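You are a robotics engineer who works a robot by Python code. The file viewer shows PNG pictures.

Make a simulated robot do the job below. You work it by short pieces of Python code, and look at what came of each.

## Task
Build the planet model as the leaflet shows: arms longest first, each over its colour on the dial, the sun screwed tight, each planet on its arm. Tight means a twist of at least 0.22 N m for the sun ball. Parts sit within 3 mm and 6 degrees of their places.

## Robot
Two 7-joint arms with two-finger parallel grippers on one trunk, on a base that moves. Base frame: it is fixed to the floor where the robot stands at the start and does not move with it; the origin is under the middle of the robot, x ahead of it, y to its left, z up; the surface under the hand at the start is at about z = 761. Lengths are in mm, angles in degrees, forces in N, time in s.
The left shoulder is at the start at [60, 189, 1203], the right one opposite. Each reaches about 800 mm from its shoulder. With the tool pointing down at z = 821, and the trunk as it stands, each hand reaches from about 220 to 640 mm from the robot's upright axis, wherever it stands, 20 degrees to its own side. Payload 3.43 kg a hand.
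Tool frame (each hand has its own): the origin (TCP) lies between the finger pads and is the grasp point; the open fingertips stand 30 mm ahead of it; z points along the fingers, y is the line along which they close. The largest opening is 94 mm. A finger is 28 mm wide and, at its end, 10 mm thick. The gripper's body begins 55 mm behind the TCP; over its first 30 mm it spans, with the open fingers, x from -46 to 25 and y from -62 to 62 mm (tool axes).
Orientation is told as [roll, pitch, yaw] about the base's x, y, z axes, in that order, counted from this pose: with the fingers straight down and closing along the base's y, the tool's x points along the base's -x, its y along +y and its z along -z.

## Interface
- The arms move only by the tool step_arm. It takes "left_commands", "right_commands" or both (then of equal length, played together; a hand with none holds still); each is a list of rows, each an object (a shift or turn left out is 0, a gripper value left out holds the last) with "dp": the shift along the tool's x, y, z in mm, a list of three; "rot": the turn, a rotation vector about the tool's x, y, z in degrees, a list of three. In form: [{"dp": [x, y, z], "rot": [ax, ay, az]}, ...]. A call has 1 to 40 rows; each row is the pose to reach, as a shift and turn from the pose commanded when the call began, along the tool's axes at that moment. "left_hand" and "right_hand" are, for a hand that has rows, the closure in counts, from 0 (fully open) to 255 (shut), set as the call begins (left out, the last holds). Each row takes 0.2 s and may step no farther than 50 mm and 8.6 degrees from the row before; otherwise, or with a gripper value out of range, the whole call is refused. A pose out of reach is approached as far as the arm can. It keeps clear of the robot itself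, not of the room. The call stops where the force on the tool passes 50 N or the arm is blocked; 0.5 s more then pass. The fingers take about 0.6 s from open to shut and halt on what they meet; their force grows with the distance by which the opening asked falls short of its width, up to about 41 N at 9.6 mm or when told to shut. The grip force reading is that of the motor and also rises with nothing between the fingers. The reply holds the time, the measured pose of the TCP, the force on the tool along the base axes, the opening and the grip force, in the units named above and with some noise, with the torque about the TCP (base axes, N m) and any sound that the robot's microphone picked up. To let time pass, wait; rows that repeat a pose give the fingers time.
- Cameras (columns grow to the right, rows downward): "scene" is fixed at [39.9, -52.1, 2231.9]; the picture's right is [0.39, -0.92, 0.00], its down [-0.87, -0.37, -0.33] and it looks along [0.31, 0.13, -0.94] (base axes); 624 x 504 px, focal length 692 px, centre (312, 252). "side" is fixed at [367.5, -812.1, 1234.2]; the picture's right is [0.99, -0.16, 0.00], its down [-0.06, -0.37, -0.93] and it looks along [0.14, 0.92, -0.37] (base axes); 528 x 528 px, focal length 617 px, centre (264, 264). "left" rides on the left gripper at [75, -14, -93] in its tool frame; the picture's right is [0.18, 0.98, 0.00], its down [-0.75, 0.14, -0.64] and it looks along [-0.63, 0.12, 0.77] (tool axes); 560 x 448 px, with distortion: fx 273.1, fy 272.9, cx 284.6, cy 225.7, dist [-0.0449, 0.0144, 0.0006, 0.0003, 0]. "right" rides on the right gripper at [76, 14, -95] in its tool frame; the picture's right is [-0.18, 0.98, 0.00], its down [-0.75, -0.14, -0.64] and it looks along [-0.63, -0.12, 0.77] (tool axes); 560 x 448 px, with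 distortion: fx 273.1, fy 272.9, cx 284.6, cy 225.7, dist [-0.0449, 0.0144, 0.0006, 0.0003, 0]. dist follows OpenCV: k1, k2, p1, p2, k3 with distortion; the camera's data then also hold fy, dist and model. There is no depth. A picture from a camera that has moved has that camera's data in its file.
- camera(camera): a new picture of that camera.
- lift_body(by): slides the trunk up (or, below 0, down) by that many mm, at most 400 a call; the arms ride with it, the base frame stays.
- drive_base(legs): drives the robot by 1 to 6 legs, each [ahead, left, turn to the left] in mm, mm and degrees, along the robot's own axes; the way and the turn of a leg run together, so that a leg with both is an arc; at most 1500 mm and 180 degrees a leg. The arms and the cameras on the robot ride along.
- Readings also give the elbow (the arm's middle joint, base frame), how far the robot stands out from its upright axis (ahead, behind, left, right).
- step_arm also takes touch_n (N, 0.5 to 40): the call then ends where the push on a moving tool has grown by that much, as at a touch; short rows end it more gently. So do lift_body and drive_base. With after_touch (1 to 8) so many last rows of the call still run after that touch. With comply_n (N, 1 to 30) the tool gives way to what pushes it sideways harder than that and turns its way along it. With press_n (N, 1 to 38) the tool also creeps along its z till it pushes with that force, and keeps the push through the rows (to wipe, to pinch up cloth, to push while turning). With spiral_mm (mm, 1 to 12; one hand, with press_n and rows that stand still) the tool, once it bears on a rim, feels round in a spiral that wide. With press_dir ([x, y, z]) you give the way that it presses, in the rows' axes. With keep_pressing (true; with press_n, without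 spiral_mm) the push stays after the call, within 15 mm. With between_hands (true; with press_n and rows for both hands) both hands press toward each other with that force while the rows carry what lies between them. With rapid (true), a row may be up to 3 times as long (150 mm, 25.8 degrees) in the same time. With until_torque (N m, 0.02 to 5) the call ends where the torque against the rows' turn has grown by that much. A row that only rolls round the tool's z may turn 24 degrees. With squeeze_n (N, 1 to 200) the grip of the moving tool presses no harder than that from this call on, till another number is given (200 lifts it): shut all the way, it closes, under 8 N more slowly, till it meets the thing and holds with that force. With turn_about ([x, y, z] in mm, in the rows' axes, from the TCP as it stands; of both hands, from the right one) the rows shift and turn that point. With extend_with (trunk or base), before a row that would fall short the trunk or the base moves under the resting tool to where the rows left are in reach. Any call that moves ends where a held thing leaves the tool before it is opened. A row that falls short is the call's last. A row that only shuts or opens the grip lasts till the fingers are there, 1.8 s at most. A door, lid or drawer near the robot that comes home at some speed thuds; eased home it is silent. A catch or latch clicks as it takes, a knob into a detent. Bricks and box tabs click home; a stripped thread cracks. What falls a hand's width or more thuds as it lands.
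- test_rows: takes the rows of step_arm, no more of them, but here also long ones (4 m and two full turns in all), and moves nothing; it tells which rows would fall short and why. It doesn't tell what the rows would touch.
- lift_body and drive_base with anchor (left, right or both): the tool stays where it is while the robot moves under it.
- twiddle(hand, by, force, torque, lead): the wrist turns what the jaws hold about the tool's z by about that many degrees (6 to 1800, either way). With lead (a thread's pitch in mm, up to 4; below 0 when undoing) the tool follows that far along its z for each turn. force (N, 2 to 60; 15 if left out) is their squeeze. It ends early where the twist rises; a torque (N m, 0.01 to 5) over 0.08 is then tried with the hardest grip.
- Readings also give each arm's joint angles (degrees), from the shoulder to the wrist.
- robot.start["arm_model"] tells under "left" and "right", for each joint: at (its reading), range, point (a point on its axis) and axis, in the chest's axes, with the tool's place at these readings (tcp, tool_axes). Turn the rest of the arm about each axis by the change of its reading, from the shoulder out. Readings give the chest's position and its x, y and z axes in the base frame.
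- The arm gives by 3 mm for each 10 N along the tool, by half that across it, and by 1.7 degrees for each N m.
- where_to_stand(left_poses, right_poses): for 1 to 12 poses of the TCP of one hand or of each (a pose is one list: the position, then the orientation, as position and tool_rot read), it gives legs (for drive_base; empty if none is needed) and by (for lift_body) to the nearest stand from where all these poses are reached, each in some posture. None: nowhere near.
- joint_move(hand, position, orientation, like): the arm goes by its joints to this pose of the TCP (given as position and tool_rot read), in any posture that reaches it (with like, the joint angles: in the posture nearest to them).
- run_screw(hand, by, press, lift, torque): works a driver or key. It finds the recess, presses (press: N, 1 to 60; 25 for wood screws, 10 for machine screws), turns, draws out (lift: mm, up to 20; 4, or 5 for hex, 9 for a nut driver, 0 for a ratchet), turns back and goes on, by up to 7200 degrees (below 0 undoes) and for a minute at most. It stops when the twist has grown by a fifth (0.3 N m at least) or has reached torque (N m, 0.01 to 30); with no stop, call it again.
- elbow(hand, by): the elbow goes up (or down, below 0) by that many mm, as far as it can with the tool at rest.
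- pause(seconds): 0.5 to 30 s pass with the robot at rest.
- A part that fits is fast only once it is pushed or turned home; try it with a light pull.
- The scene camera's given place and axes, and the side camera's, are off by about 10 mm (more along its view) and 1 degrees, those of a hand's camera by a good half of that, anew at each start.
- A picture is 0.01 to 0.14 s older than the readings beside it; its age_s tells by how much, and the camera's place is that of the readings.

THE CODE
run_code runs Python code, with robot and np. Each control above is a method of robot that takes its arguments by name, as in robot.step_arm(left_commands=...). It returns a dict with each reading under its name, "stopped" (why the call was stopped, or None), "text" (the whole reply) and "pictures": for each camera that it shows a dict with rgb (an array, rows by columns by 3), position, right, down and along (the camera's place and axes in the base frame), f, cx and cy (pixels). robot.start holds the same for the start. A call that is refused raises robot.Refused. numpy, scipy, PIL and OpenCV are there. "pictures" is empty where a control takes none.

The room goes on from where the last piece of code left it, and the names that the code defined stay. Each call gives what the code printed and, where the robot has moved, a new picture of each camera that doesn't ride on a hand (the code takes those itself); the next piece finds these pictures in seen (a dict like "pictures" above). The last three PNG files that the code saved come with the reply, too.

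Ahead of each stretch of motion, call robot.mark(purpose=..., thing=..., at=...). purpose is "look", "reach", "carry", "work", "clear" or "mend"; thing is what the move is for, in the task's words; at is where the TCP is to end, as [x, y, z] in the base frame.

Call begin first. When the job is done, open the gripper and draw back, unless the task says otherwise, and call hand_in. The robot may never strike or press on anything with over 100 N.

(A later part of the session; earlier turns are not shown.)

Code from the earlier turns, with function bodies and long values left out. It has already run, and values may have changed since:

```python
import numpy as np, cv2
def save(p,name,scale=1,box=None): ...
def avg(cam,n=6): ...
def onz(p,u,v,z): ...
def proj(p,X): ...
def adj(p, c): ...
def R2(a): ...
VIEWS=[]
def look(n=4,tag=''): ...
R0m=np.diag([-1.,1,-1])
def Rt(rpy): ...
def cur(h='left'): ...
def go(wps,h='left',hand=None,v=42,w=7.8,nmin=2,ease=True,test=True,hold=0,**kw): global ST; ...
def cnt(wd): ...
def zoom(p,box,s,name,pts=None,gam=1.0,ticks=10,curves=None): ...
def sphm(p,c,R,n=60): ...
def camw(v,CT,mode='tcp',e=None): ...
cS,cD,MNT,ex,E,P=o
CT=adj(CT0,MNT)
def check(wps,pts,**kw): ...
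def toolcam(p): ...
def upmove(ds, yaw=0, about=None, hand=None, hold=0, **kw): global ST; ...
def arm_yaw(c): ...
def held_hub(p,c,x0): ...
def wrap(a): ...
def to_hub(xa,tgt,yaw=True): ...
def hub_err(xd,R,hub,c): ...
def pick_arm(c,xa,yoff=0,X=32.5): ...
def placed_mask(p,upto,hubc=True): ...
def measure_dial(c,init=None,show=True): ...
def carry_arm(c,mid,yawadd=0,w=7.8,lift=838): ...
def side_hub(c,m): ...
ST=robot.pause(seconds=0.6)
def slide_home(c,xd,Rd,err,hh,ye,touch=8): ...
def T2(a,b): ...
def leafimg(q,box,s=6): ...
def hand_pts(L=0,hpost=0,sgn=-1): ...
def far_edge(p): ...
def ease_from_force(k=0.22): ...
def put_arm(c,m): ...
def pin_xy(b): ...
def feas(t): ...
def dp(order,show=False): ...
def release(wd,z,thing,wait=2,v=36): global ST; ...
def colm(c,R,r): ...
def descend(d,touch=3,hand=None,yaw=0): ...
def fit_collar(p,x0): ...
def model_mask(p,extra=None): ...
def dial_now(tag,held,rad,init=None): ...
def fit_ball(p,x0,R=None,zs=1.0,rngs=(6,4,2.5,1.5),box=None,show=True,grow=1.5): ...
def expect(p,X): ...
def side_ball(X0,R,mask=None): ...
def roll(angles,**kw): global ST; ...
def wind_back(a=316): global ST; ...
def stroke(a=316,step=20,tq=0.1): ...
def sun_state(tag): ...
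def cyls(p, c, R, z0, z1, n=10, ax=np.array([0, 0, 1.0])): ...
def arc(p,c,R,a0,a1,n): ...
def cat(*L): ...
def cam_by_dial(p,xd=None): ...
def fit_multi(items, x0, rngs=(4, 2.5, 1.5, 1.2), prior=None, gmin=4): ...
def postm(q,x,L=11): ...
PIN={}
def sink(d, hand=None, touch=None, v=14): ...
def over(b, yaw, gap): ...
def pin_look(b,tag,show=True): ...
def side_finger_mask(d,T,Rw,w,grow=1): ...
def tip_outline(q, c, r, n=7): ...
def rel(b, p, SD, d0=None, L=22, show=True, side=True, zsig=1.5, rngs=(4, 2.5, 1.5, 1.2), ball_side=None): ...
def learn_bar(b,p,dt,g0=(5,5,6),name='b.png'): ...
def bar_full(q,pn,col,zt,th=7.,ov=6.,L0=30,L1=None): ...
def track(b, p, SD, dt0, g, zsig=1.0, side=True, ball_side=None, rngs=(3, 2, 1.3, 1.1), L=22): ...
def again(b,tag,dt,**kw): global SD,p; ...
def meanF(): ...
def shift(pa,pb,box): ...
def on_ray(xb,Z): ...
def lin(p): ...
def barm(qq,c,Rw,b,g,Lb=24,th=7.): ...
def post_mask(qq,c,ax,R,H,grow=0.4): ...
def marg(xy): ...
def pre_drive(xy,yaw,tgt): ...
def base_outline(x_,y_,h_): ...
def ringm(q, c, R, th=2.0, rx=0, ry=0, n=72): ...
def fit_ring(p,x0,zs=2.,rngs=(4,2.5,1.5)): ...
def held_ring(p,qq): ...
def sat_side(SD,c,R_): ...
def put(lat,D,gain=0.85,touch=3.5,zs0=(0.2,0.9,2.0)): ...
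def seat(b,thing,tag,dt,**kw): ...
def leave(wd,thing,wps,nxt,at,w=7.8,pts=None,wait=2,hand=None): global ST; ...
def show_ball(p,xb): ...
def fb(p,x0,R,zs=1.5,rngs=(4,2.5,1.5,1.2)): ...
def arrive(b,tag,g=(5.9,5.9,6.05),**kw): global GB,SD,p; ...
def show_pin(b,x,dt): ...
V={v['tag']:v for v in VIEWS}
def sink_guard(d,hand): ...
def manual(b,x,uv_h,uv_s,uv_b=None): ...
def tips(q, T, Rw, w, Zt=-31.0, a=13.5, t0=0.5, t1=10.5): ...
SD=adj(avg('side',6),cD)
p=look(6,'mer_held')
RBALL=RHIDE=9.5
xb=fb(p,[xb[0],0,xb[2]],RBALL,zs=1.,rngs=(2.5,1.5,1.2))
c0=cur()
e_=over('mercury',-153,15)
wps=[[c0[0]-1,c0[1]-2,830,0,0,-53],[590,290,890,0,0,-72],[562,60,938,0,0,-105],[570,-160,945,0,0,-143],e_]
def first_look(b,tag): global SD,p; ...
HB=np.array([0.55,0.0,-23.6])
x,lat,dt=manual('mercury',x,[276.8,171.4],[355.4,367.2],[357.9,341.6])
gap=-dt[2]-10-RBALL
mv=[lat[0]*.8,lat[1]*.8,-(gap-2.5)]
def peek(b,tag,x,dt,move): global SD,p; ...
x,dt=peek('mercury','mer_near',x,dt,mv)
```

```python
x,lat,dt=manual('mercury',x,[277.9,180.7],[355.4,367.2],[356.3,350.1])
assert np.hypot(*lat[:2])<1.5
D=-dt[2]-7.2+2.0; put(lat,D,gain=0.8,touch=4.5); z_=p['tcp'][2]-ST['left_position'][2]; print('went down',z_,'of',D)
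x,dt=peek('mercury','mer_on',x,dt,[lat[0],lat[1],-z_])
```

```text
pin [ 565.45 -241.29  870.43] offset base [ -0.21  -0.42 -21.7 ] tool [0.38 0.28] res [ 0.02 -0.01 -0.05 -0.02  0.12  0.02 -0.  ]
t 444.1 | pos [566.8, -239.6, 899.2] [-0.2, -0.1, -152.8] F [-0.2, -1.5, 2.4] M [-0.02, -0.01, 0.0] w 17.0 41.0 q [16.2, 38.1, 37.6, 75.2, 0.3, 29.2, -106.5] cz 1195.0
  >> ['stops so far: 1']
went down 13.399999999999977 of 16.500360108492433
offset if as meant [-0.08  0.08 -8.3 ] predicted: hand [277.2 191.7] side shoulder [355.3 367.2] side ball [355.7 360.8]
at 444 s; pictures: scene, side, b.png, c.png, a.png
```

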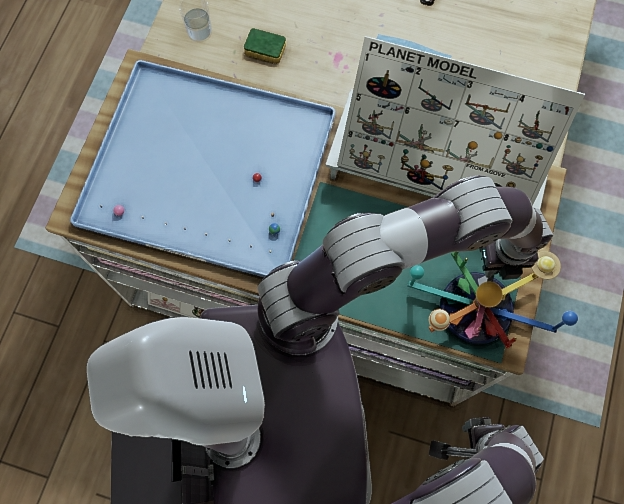

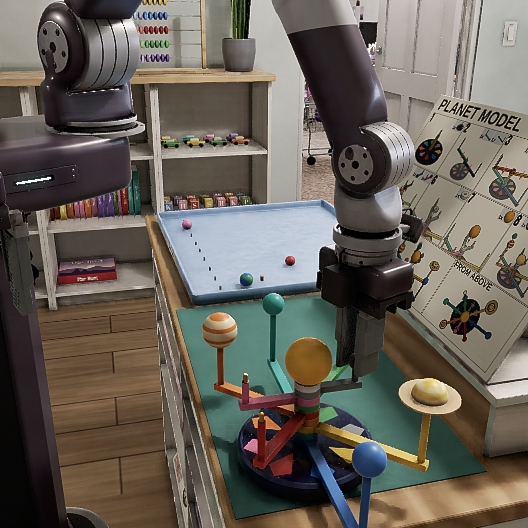

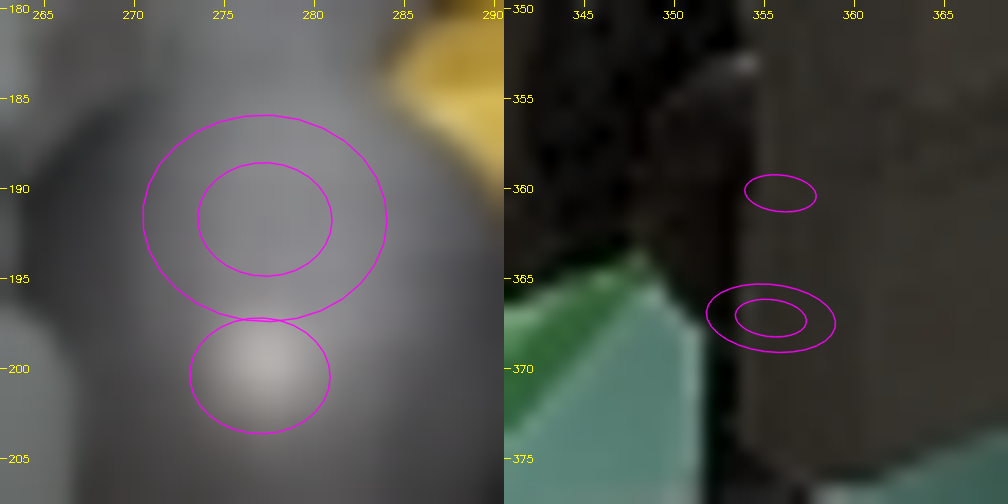

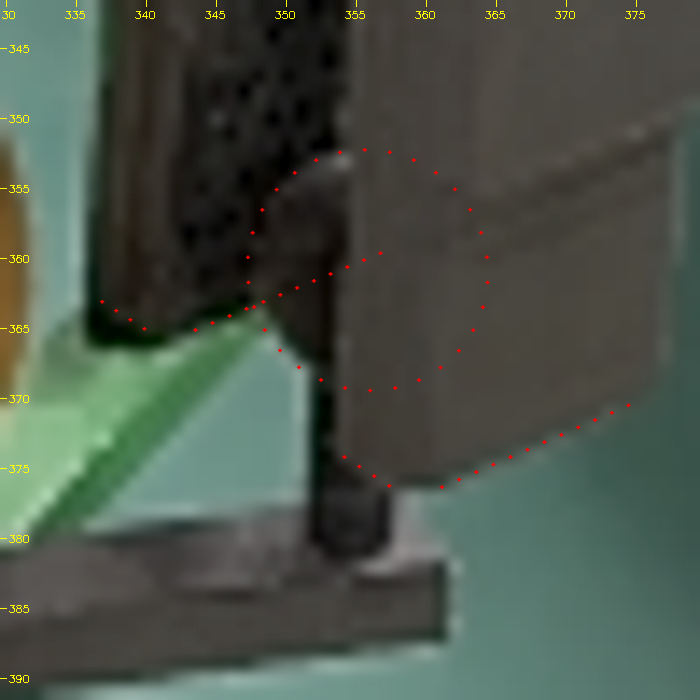

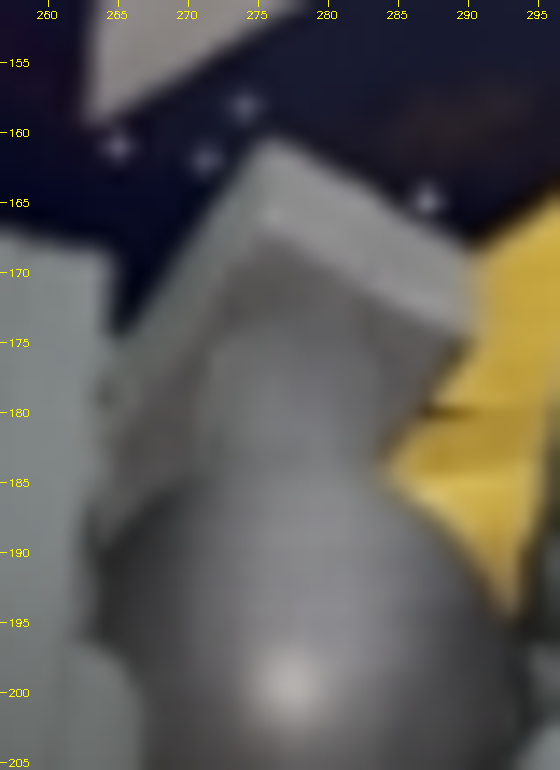

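```python
def home(thing,d=2.1):
    c0=cur(); robot.mark(purpose='work',thing=thing,at=[float(a) for a in c0[:3]]); es_=ease_from_force(0.08); z0=ST['left_position'][2]
    upmove([es_+[0,0,-d/2],es_+[0,0,-d]],hold=2); print(meanF(),'went down',round(z0-ST['left_position'][2],1))
pa=p; home('Mercury',1.5); p=look(6,'mer_seat'); print(shift(pa,p,(262,155,295,180)))
E=P['earth']
for yw in(-100,-82,-60,-40): 
    R_=R2(-yw); print(yw,'peg',(R_@(np.array([536.2,247.9])-E[:2])).round(),'pin',(R_@(np.array([453,211])-E[:2])).round())
q=camw(V['ura_hover'],CT); print('peg',onz(q,236,104,772).round(1),'earth',onz(q,175,123,776.5).round(1),'tray pins',onz(q,97,113,768).round(),onz(q,76,25,768).round(),'wall foot',onz(q,170,165,764.5).round())
```

```text
t 445.0 | pos [566.8, -239.7, 899.1] [-0.2, -0.1, -152.7] F [0.6, 0.7, 6.6] M [0.01, 0.02, -0.04] w 17.0 41.5 q [16.1, 38.2, 37.6, 75.1, 0.2, 29.2, -106.3] cz 1195.4
  >> ['stops so far: 1']
['left_mean force: [-0.02, 1.12, 7.62]'] went down 0.1
(array([-0.11,  0.05]), 0.9983)
-100 peg [-25.  30.] pin [ 26. -46.]
-82 peg [-15.  36.] pin [ 10. -52.]
-60 peg [-0. 39.] pin [-10. -52.]
-40 peg [13. 36.] pin [-27. -45.]
peg [535.5 248.5 772. ] earth [502.9 227.8 776.5] tray pins [453. 216. 768.] [447. 261. 768.] wall foot [498. 190. 764.]
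at 445 s; pictures: scene, side
```

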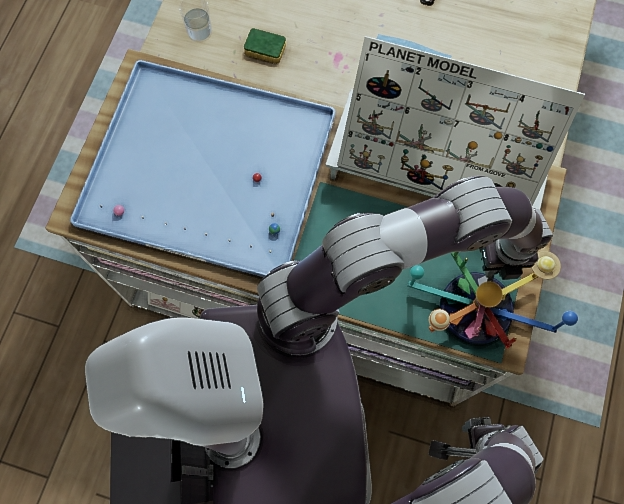

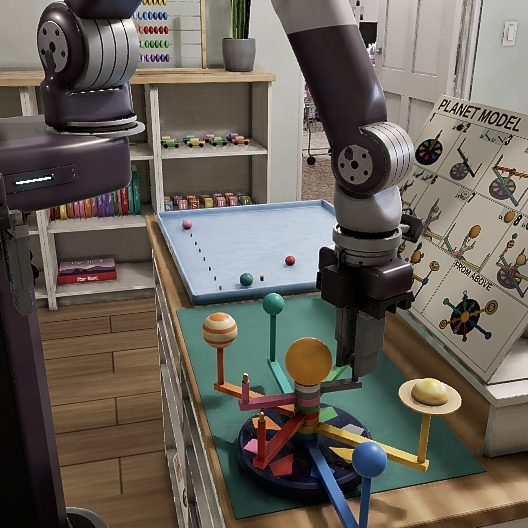

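```python
c0=cur()
wps=[[c0[0],c0[1],945,0,0,c0[5]],[556,-100,946,0,0,-140],[528,110,900,0,0,-118],[E[0],E[1],831,0,0,-108]]
leave(30,'Mercury',wps,'Earth',[E[0],E[1],797],hand=cnt(38))
p=look(6,'earth_hover'); X=expect(p,[E[0],E[1],776.5]); print(X)
xb=fit_ball(lin(p),[*X,12.5],rngs=(6,4,2.5,1.5),show=False); save(p,'b.png',2); show_ball(p,xb)
SD=adj(avg('side',6),cD); zoom(SD,(300,300,390,400),8,'c.png',ticks=0)
```

```text
rows 15 leaflet clearance 77 at [ 502.83  228.52  831.      0.      0.   -108.  ] radius 259.0 425.0
t 446.8 | pos [566.2, -240.3, 941.2] [-0.3, -0.2, -152.7] F [-0.1, 0.5, 0.8] M [0.05, -0.01, 0.02] w 29.9 0.1 q [16.2, 32.2, 36.2, 78.4, 0.1, 33.4, -106.4] cz 1192.9
  >> ['stops so far: 1']
t 450.2 | pos [502.5, 229.9, 832.5] [0.1, -0.2, -108.3] F [-0.1, 0.2, 0.0] M [-0.03, 0.0, 0.01] w 37.8 0.0 q [98.2, 26.1, 62.6, 87.9, 4.3, 3.4, -148.1] cz 1193.9
  >> ['stops so far: 1']
[  1.01   0.64 -56.01]
ball [  1.5   -0.87 -56.01  12.99] (0.1, 77, 90)
at 450 s; pictures: scene, side, b.png, a.png, c.png
```

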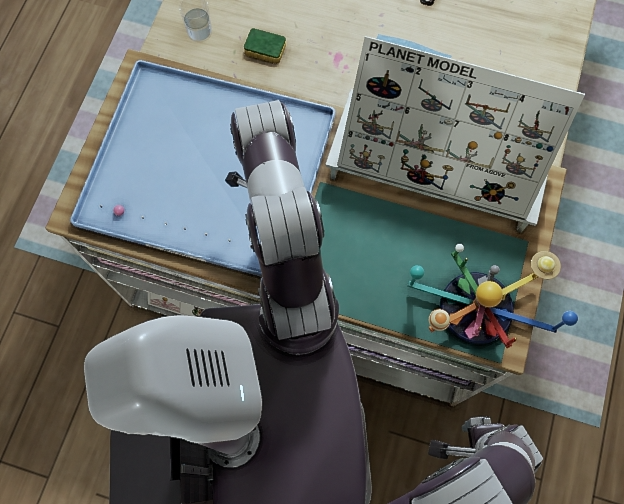

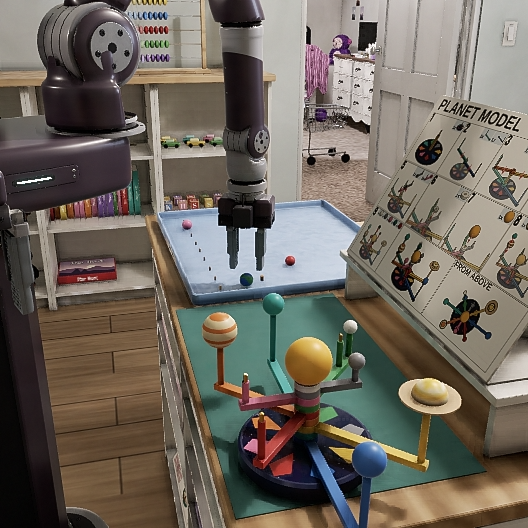

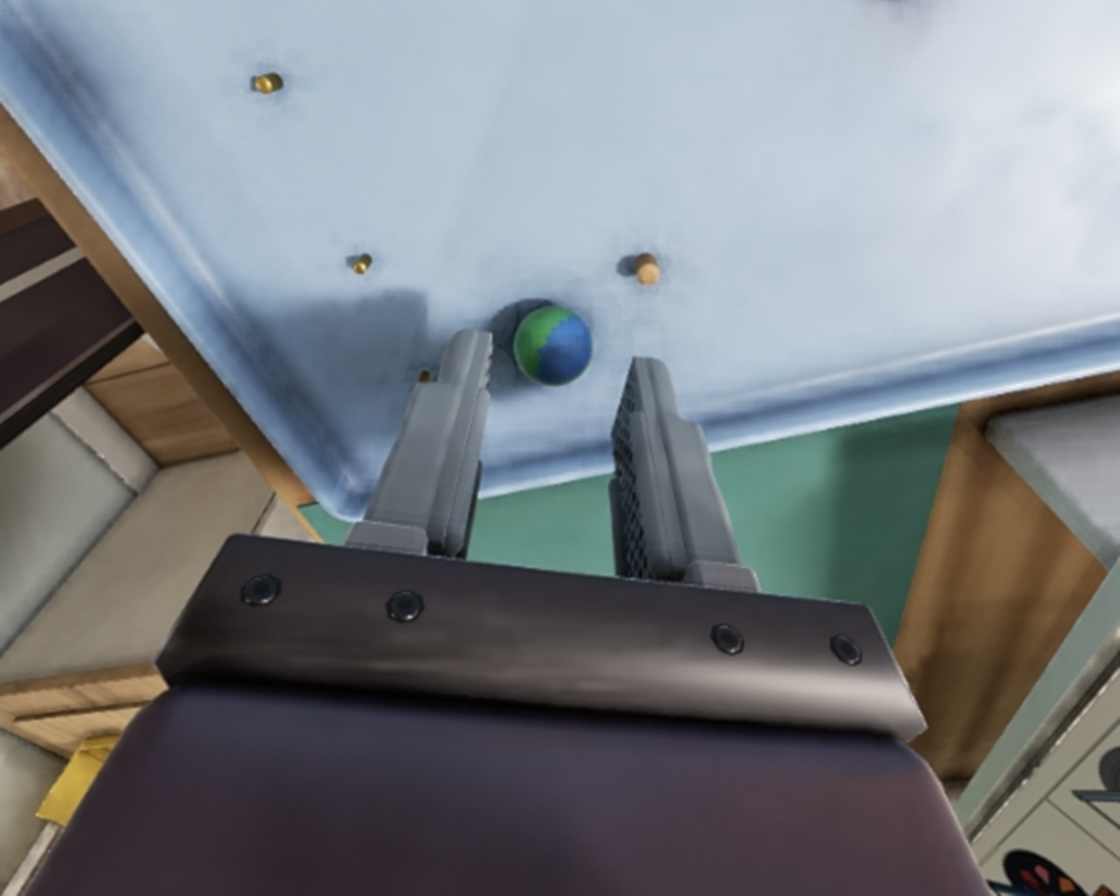

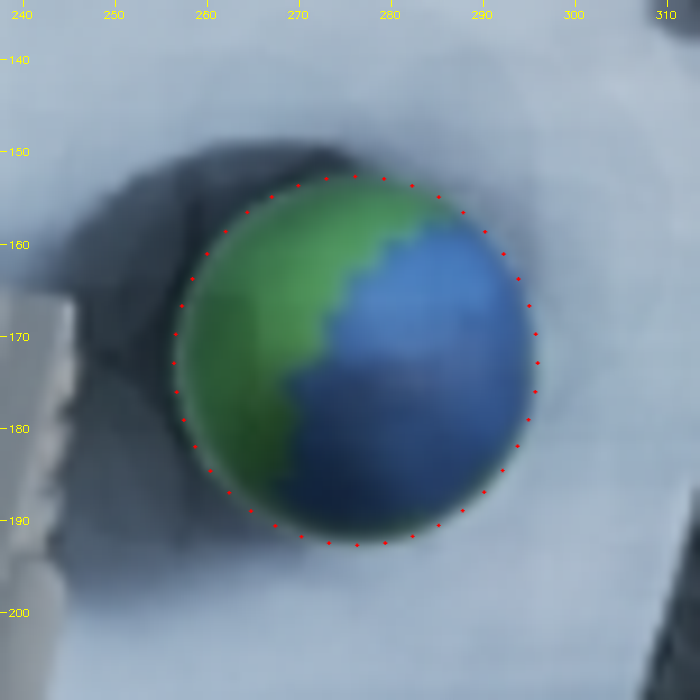

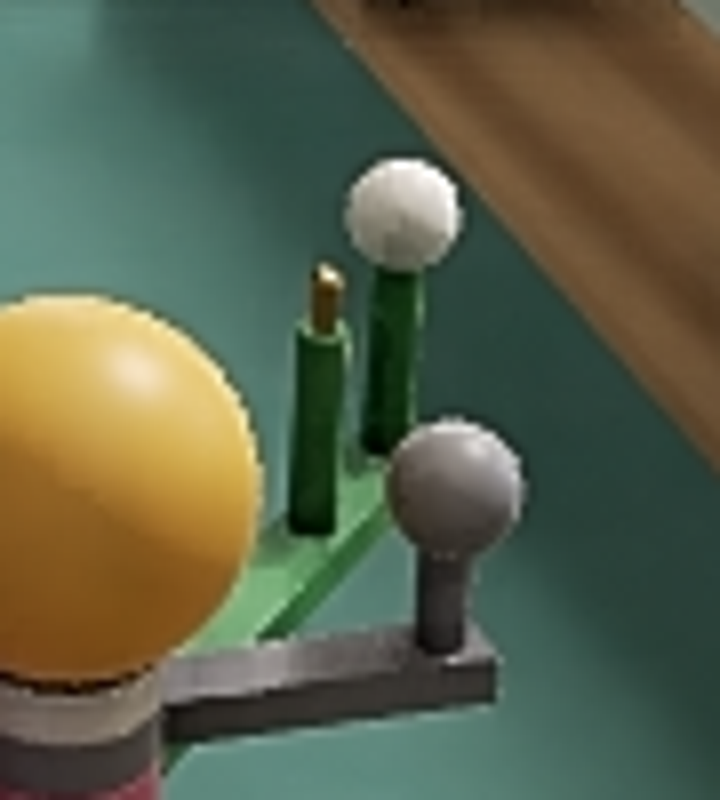

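```python
sink([xb[0]*.6,xb[1]*.6,-34],hand=cnt(34))
p=look(6,'earth_low'); xb=fb(p,[0.5,0,xb[2]+34],13.0,zs=1.5)
if abs(xb[1])<0.35:
    upmove([[0,0,0]],hand=255)
    p=look(6,'earth_held'); xb=fb(p,[xb[0],0,xb[2]],13.0,zs=1.0,rngs=(2.5,1.5,1.2))
```

```text
t 451.3 | pos [502.9, 226.6, 795.2] [0.2, -0.1, -108.3] F [-0.8, -0.5, -0.3] M [0.03, 0.01, 0.0] w 33.9 0.1 q [98.0, 31.2, 67.9, 78.8, 7.5, 2.0, -151.1] cz 1193.9
  >> ['stops so far: 1']
ball [ -0.86  -0.76 -19.06  13.  ] (0.13, 81, 90)
at 451 s; pictures: scene, side, a.png
```

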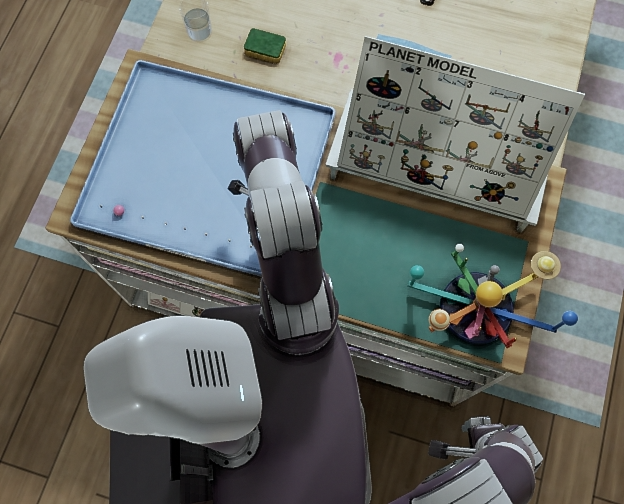

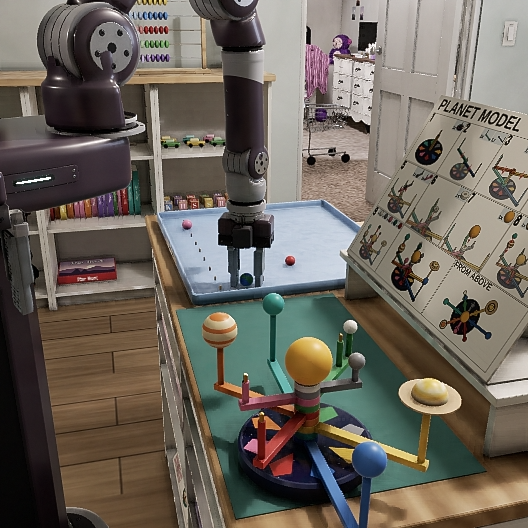

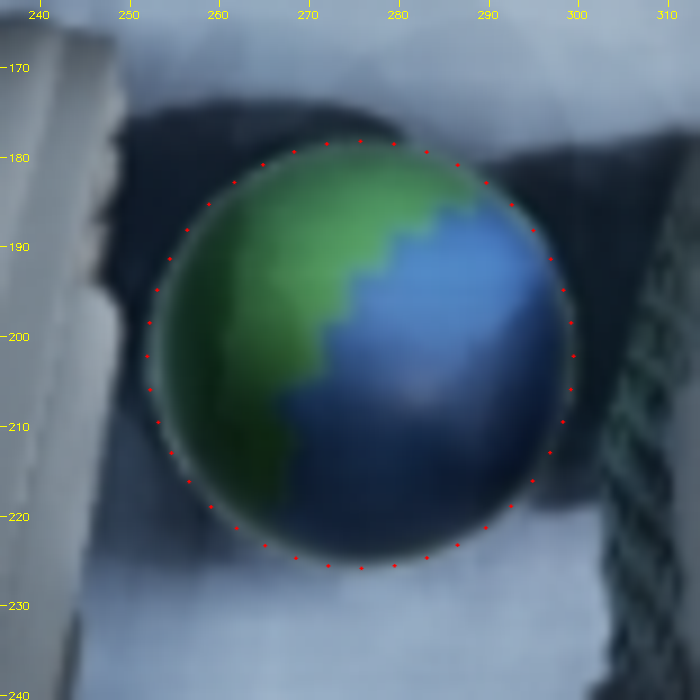

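```python
upmove([[0,-0.55,0.4]]*2,hand=cnt(30))
p=look(6,'earth_low2'); xb=fb(p,[xb[0],-0.2,xb[2]-0.4],13.0,zs=1.5,rngs=(2.5,1.5,1.2))
if abs(xb[1])<0.45:
    upmove([[0,0,0]],hand=255)
    p=look(6,'earth_held'); xb=fb(p,[xb[0],0,xb[2]],13.0,zs=1.0,rngs=(2.5,1.5,1.2))
```

```text
t 452.2 | pos [501.9, 228.0, 797.3] [0.2, -0.1, -108.3] F [0.3, -0.2, -0.4] M [0.0, 0.01, 0.0] w 30.0 0.1 q [98.2, 31.3, 67.5, 79.2, 7.1, 1.9, -150.8] cz 1193.9
  >> ['stops so far: 1']
ball [ -0.38  -0.33 -19.26  13.  ] (0.11, 68, 90)
t 452.8 | pos [501.9, 227.9, 797.4] [0.2, -0.1, -108.3] F [-0.6, -0.1, 0.0] M [0.02, 0.0, -0.02] w 24.1 41.0 q [98.1, 31.4, 67.2, 79.4, 6.8, 1.9, -150.6] cz 1193.9
  >> ['stops so far: 1']
ball [ -0.04  -0.   -19.59  13.  ] (0.12, 47, 90)
at 453 s; pictures: scene, side, a.png
```

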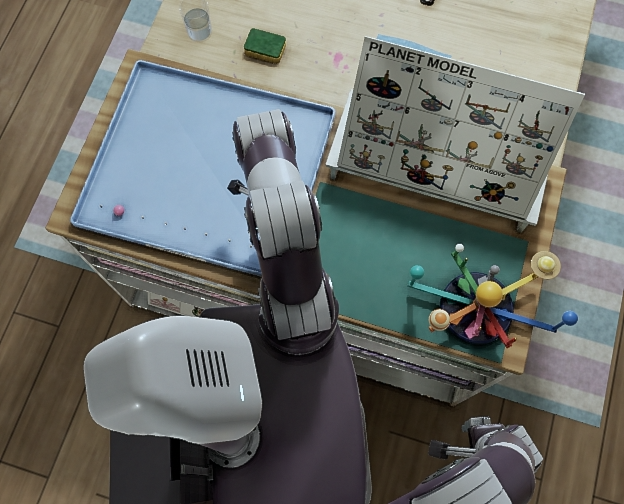

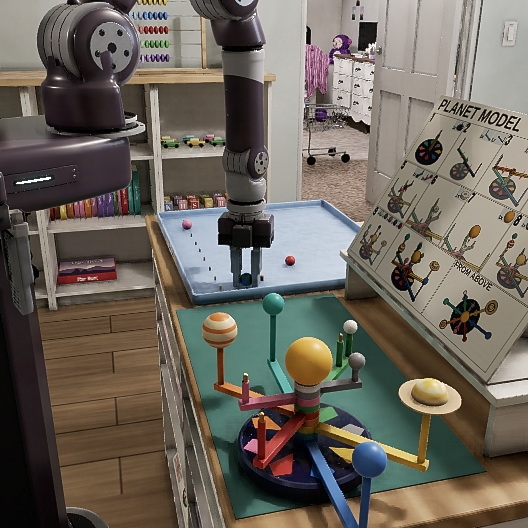

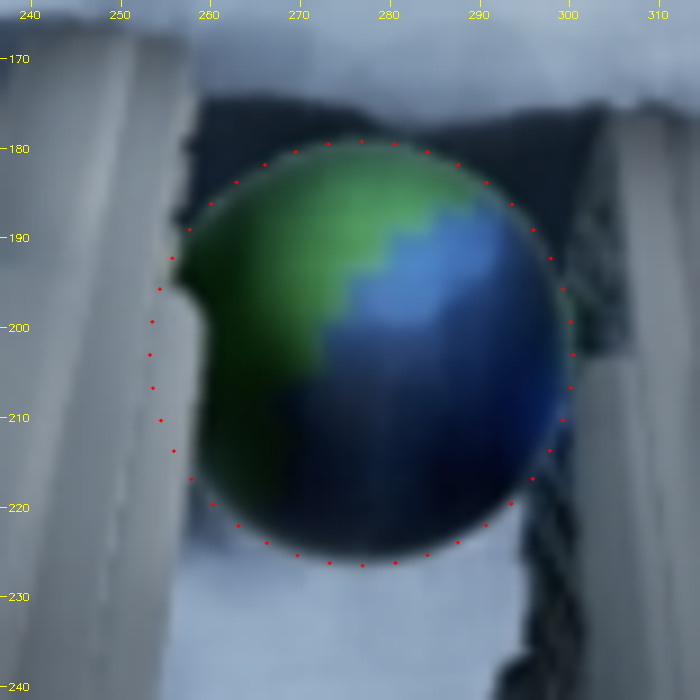

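```python
RBALL=RHIDE=13.0; HB=on_ray(xb,-20.0); print(HB)
PIN['earth']=np.array([563.9,-181.3,870.6,880.6,4,2.2])
c0=cur(); e_=over('earth',-120,16)
robot.mark(purpose='carry',thing='Earth',at=[e_[0],e_[1],float(e_[2]-27)])
wps=[[c0[0]+1,c0[1]-2,835,0,0,-108],[535,110,905,0,0,-112],[556,-110,942,0,0,-118],e_]
assert check(wps,hand_pts())>25
go(wps)
x,dt=first_look('earth','earth_over')
```

```text
[  0.25   0.04 -20.  ]
rows 14 leaflet clearance 72 at [ 502.03  227.65  810.49    0.12   -0.06 -108.14] radius 266.0 381.0
t 456.0 | pos [564.2, -179.4, 926.4] [0.1, 0.4, -119.7] F [0.4, 0.3, 0.4] M [0.0, -0.03, 0.0] w 24.1 40.7 q [22.0, 23.6, 48.3, 81.1, -0.7, 26.8, -78.6] cz 1196.2
  >> ['stops so far: 1']
ball [  0.29   0.07 -20.    12.92] (0.13, 43, 90)
held before [  0.25   0.04 -20.  ]
by reading [  1.6  -0.4 -38.6] predicted: hand [277.  171.6] side shoulder [339.7 340.9] side ball [342. 312.]
at 456 s; pictures: scene, side, b.png, c.png, a.png
```

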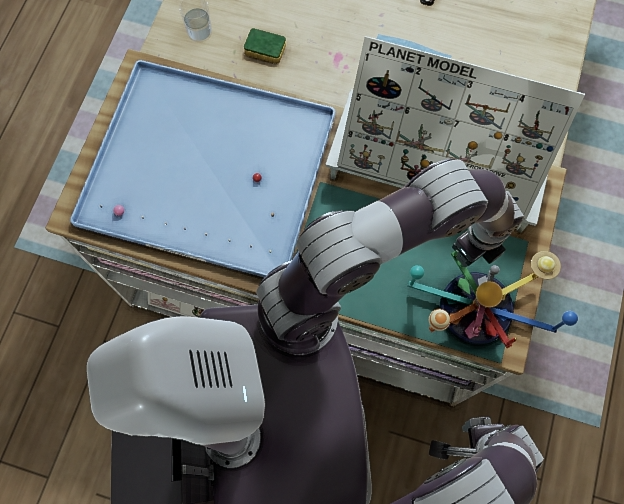

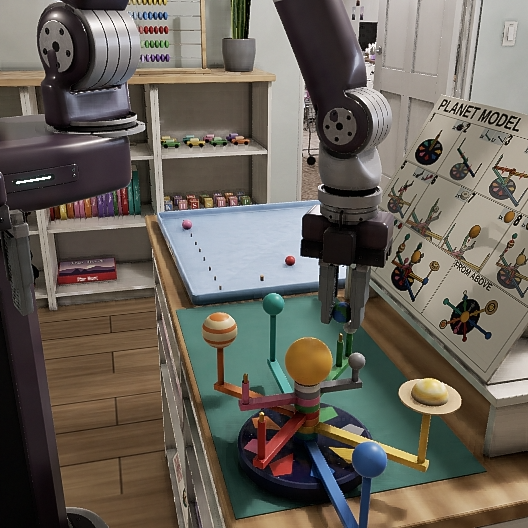

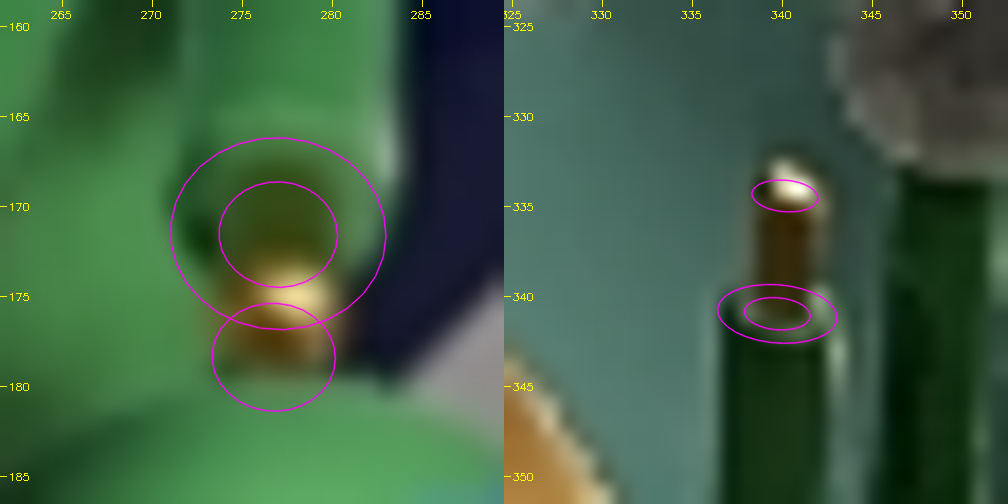

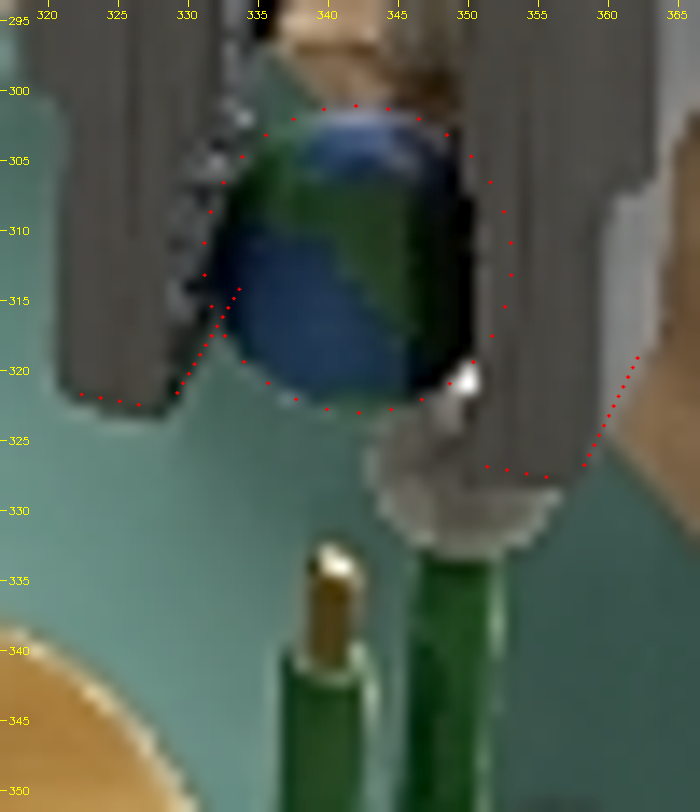

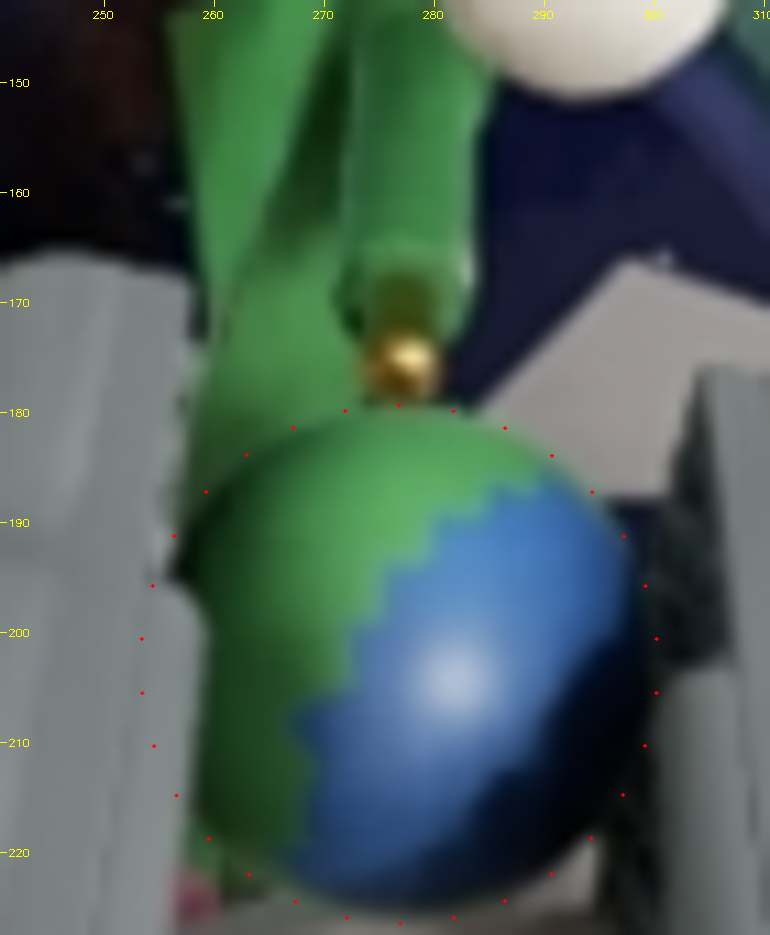

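```python
x,lat,dt=manual('earth',x,[277.2,169.7],[339.8,340.7],[341.6,312.3])
PIN['earth'][:3]=x[:3]; PIN['earth'][3]=x[2]+10
gap=-dt[2]-10-RBALL; print(gap); assert 12<gap<18 and np.hypot(*lat[:2])<2
mv=[lat[0]*.8,lat[1]*.8,-(gap-3)]; sink(mv,v=8)
x,dt=peek('earth','earth_near',x,dt,mv)
```

```text
pin [ 563.96 -181.3   870.92] offset base [ -0.26   0.29 -38.56] tool [-0.12 -0.37] res [ 0.01 -0.   -0.04 -0.    0.08  0.   -0.  ]
15.558653761336124
t 456.9 | pos [564.5, -179.9, 913.8] [0.1, 0.4, -119.7] F [0.6, -0.1, 0.4] M [0.03, 0.01, 0.0] w 24.1 41.5 q [22.1, 25.4, 48.7, 80.1, -0.7, 25.6, -78.7] cz 1196.2
  >> ['stops so far: 1']
offset if as meant [  0.25  -0.14 -26.  ] predicted: hand [277.3 179.5] side shoulder [339.7 340.7] side ball [341.1 321.6]
at 457 s; pictures: scene, side, b.png, c.png, a.png
```

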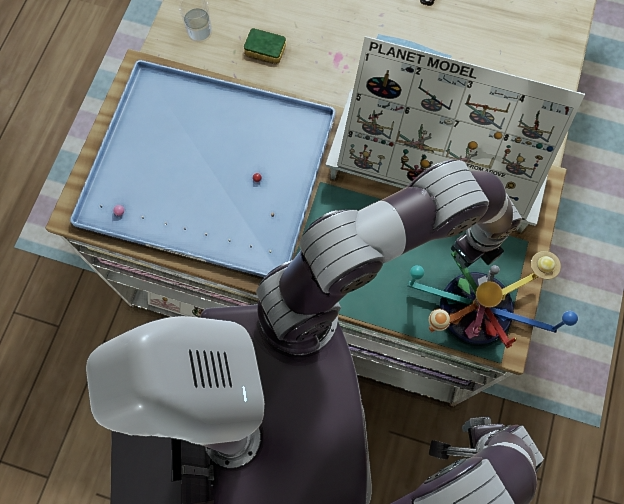

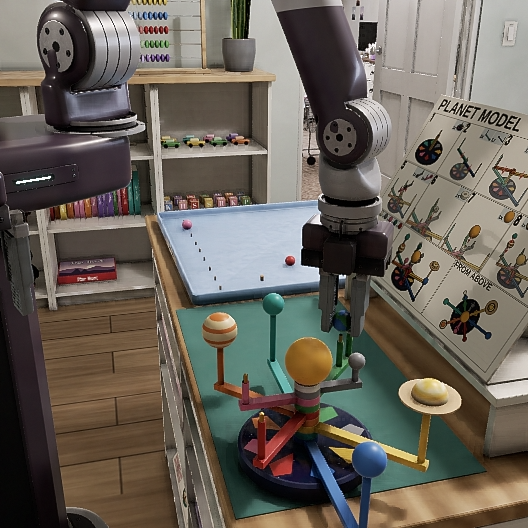

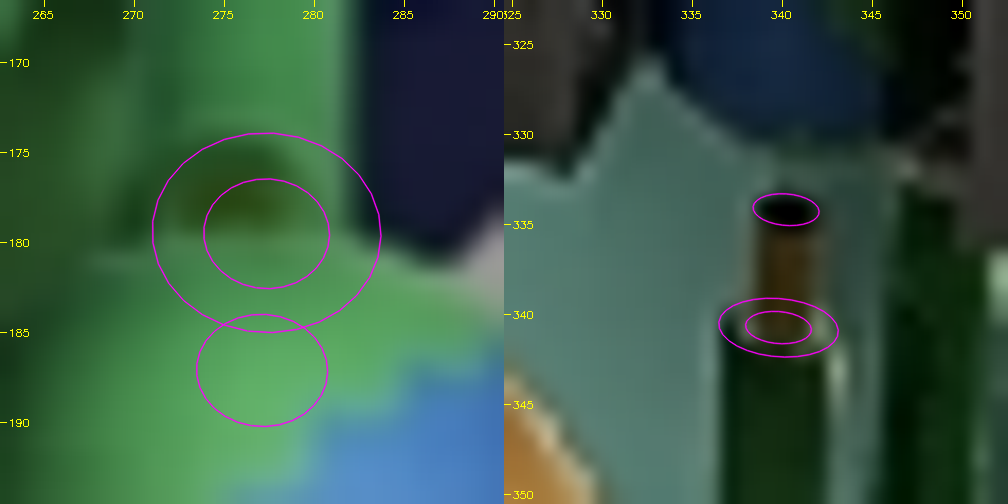

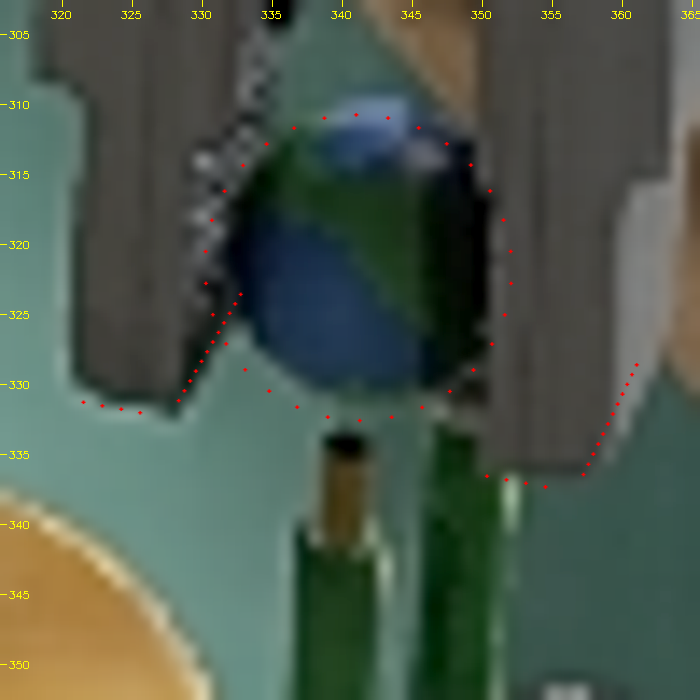

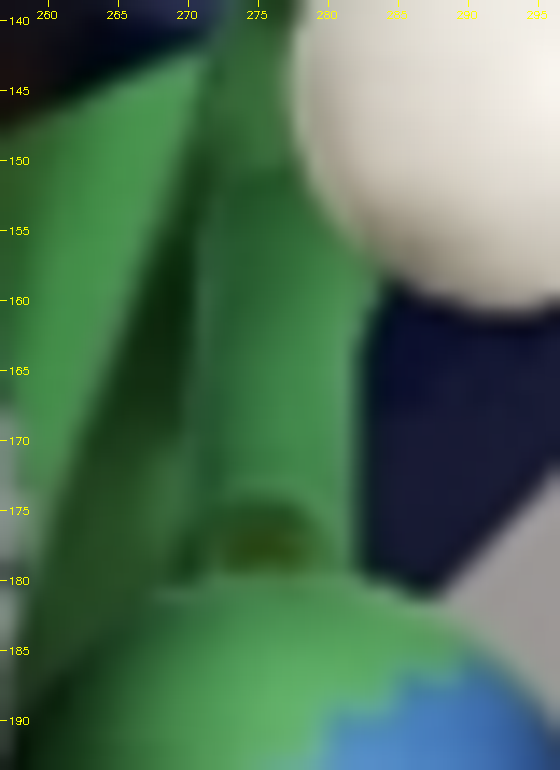

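```python
x,lat,dt=manual('earth',x,[275.7,179.2],[339.8,340.7],[341.6,320.9])
V={v['tag']:v for v in VIEWS}; ms=[]
for t,dz in(('earth_over',-38.56),('earth_near',dt[2])):
    v=V[t]; Rw_=Rt(v['rot'])@R0m; m0=HB+np.array([0,0,dz])+Rw_.T@np.r_[PIN['moon'][:2]-PIN['earth'][:2],5.9]
    m=fit_ball(lin(v),[*m0,8.4],rngs=(4,2.5,1.5),show=False); ms.append(m[:3])
print('shift by the Moon',(ms[1]-ms[0]).round(2),'so offset',(np.array([-0.12,-0.37])+(ms[1]-ms[0])[:2]).round(2))
```

```text
pin [ 563.94 -181.3   870.92] offset base [ -1.18   0.07 -26.89] tool [ 0.53 -1.05] res [ 0.02 -0.   -0.05 -0.01  0.11  0.01  0.  ]
ball [-26.38   4.96 -52.87   8.51] (0.06, 89, 90)
ball [-25.9    4.25 -41.2    8.53] (0.09, 88, 90)
shift by the Moon [ 0.48 -0.71 11.67] so offset [ 0.36 -1.08]
at 457 s; pictures: b.png, c.png
```

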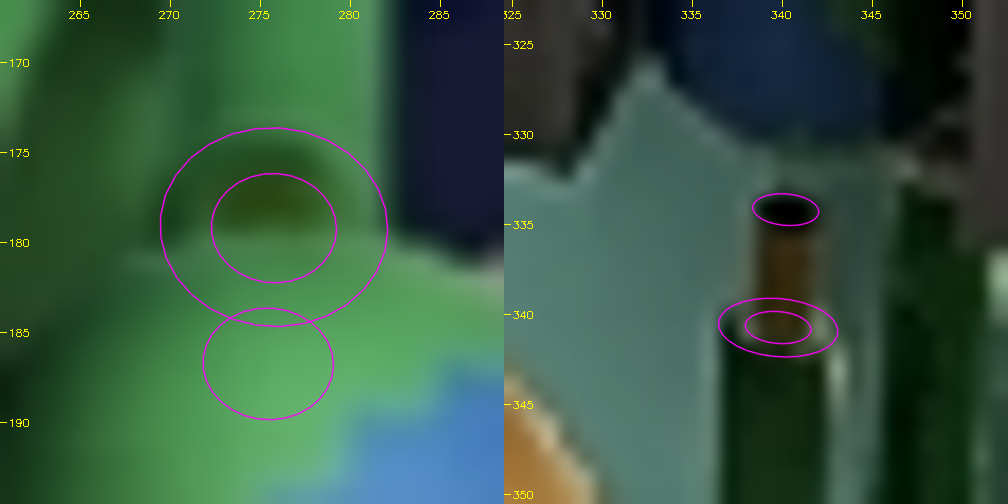

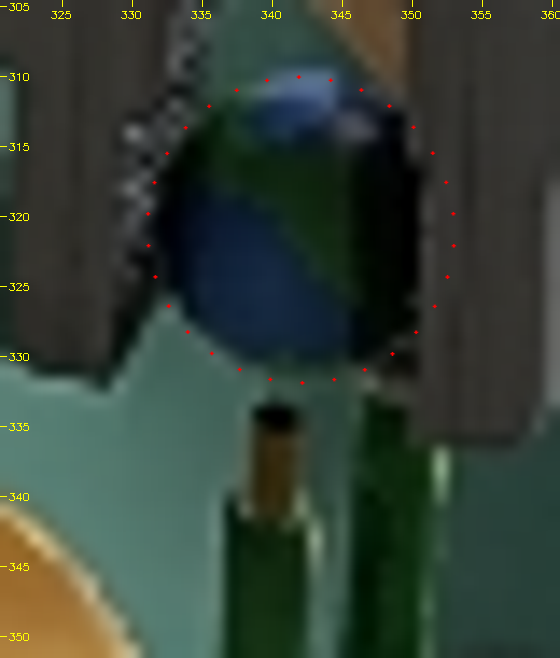

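```python
lat=np.array([0.45,-1.06,0]); D=-dt[2]-11.8+2.2; put(lat,D,gain=0.8,touch=4.5); z_=p['tcp'][2]-ST['left_position'][2]; print('went down',z_,'of',D)
x,dt=peek('earth','earth_on',x,dt,[lat[0],lat[1],-z_])
```

```text
t 460.1 | pos [563.7, -181.2, 900.0] [0.1, 0.3, -119.7] F [-0.1, -0.2, 0.7] M [-0.01, 0.0, -0.02] w 24.1 40.8 q [22.1, 27.5, 49.4, 79.1, -0.7, 23.8, -78.6] cz 1196.1
  >> ['stops so far: 1', "stopped in row 13 (left hand): the force on the tool changed by as much as was asked; the commanded pose now lies on the row's line, as far along as the tool got"]
went down 13.799999999999955 of 17.2867317603525
offset if as meant [  0.26  -0.04 -13.09] predicted: hand [277.1 190.7] side shoulder [339.7 340.7] side ball [340.4 331.1]
at 460 s; pictures: scene, side, b.png, c.png, a.png
```

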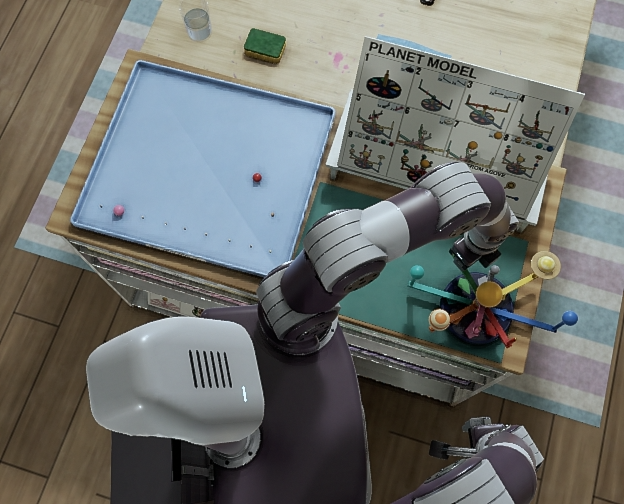

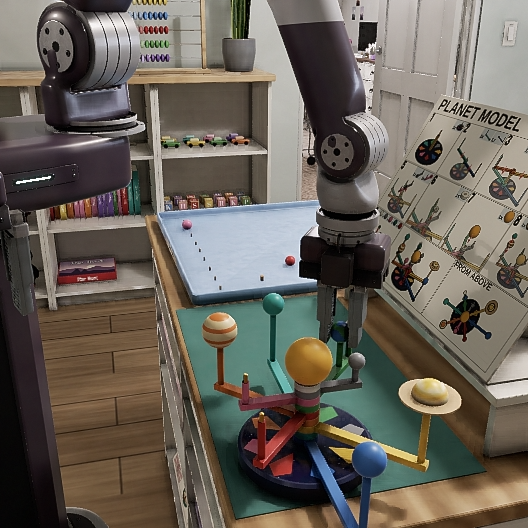

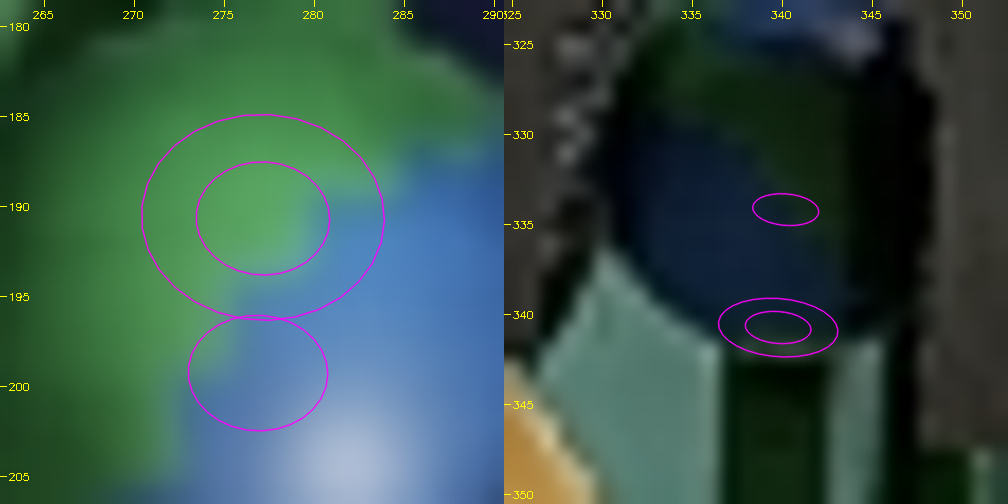

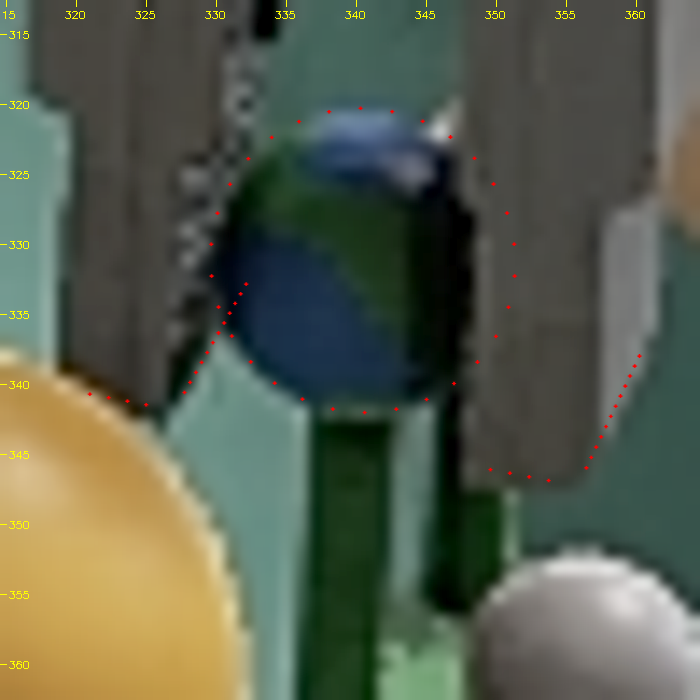

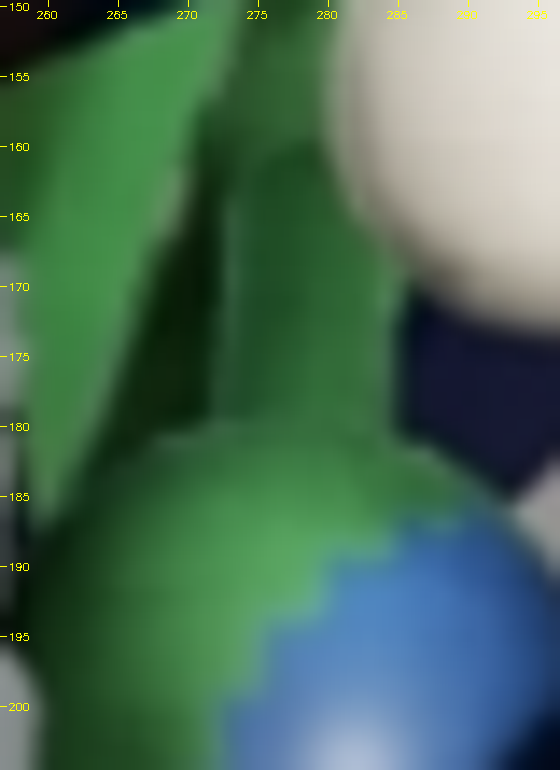

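```python
pa=p; home('Earth',2.0); p=look(6,'earth_seat'); sft=shift(pa,p,(278,135,312,178)); print(sft)
assert ST['left_force'][2]>3 and abs(sft[0][1])<0.9
Ma=P['mars']; c0=cur()
wps=[[c0[0],c0[1],942,0,0,c0[5]],[556,-60,940,0,0,-98],[560,150,900,0,0,-55],[Ma[0],Ma[1],830,0,0,-25]]
leave(37,'Earth',wps,'Mars',[Ma[0],Ma[1],797],hand=cnt(33))
p=look(6,'mars_hover'); X=expect(p,[Ma[0],Ma[1],774.3]); print(X)
xb=fit_ball(lin(p),[*X,10.5],rngs=(7,4,2.5,1.5),show=False); save(p,'b.png',2); show_ball(p,xb)
SD=adj(avg('side',6),cD); zoom(SD,(300,300,390,400),8,'c.png',ticks=0)
```

```text
t 461.0 | pos [564.2, -181.5, 899.9] [0.2, 0.4, -119.7] F [0.5, 1.8, 8.6] M [0.03, 0.04, 0.0] w 24.1 41.1 q [22.1, 27.8, 49.3, 78.8, -0.8, 24.0, -78.5] cz 1195.5
  >> ['stops so far: 1']
['left_mean force: [0.19, 1.17, 7.2]'] went down 0.1
(array([-1.02, -0.31]), 0.9973)
rows 16 leaflet clearance 53 at [561.39 168.93 894.53   0.     0.   -51.4 ] radius 285.0 414.0
t 462.5 | pos [563.2, -179.3, 938.5] [-0.2, -0.1, -119.7] F [0.2, -1.0, 0.4] M [-0.01, 0.01, 0.0] w 37.4 0.1 q [22.3, 21.7, 47.5, 82.6, 0.3, 28.3, -79.8] cz 1195.7
  >> ['stops so far: 1']
t 466.4 | pos [606.2, 316.2, 827.2] [-0.4, -0.2, -25.4] F [-0.9, -0.2, 0.0] M [0.02, -0.03, 0.02] w 33.5 0.2 q [99.8, 46.6, 44.8, 64.7, 0.8, 24.1, -63.2] cz 1195.8
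  >> ['stops so far: 1']
[ -3.2   -0.74 -52.9 ]
ball [ -3.3   -1.11 -52.9   10.38] (0.08, 89, 90)
at 466 s; pictures: scene, side, b.png, a.png, c.png
```

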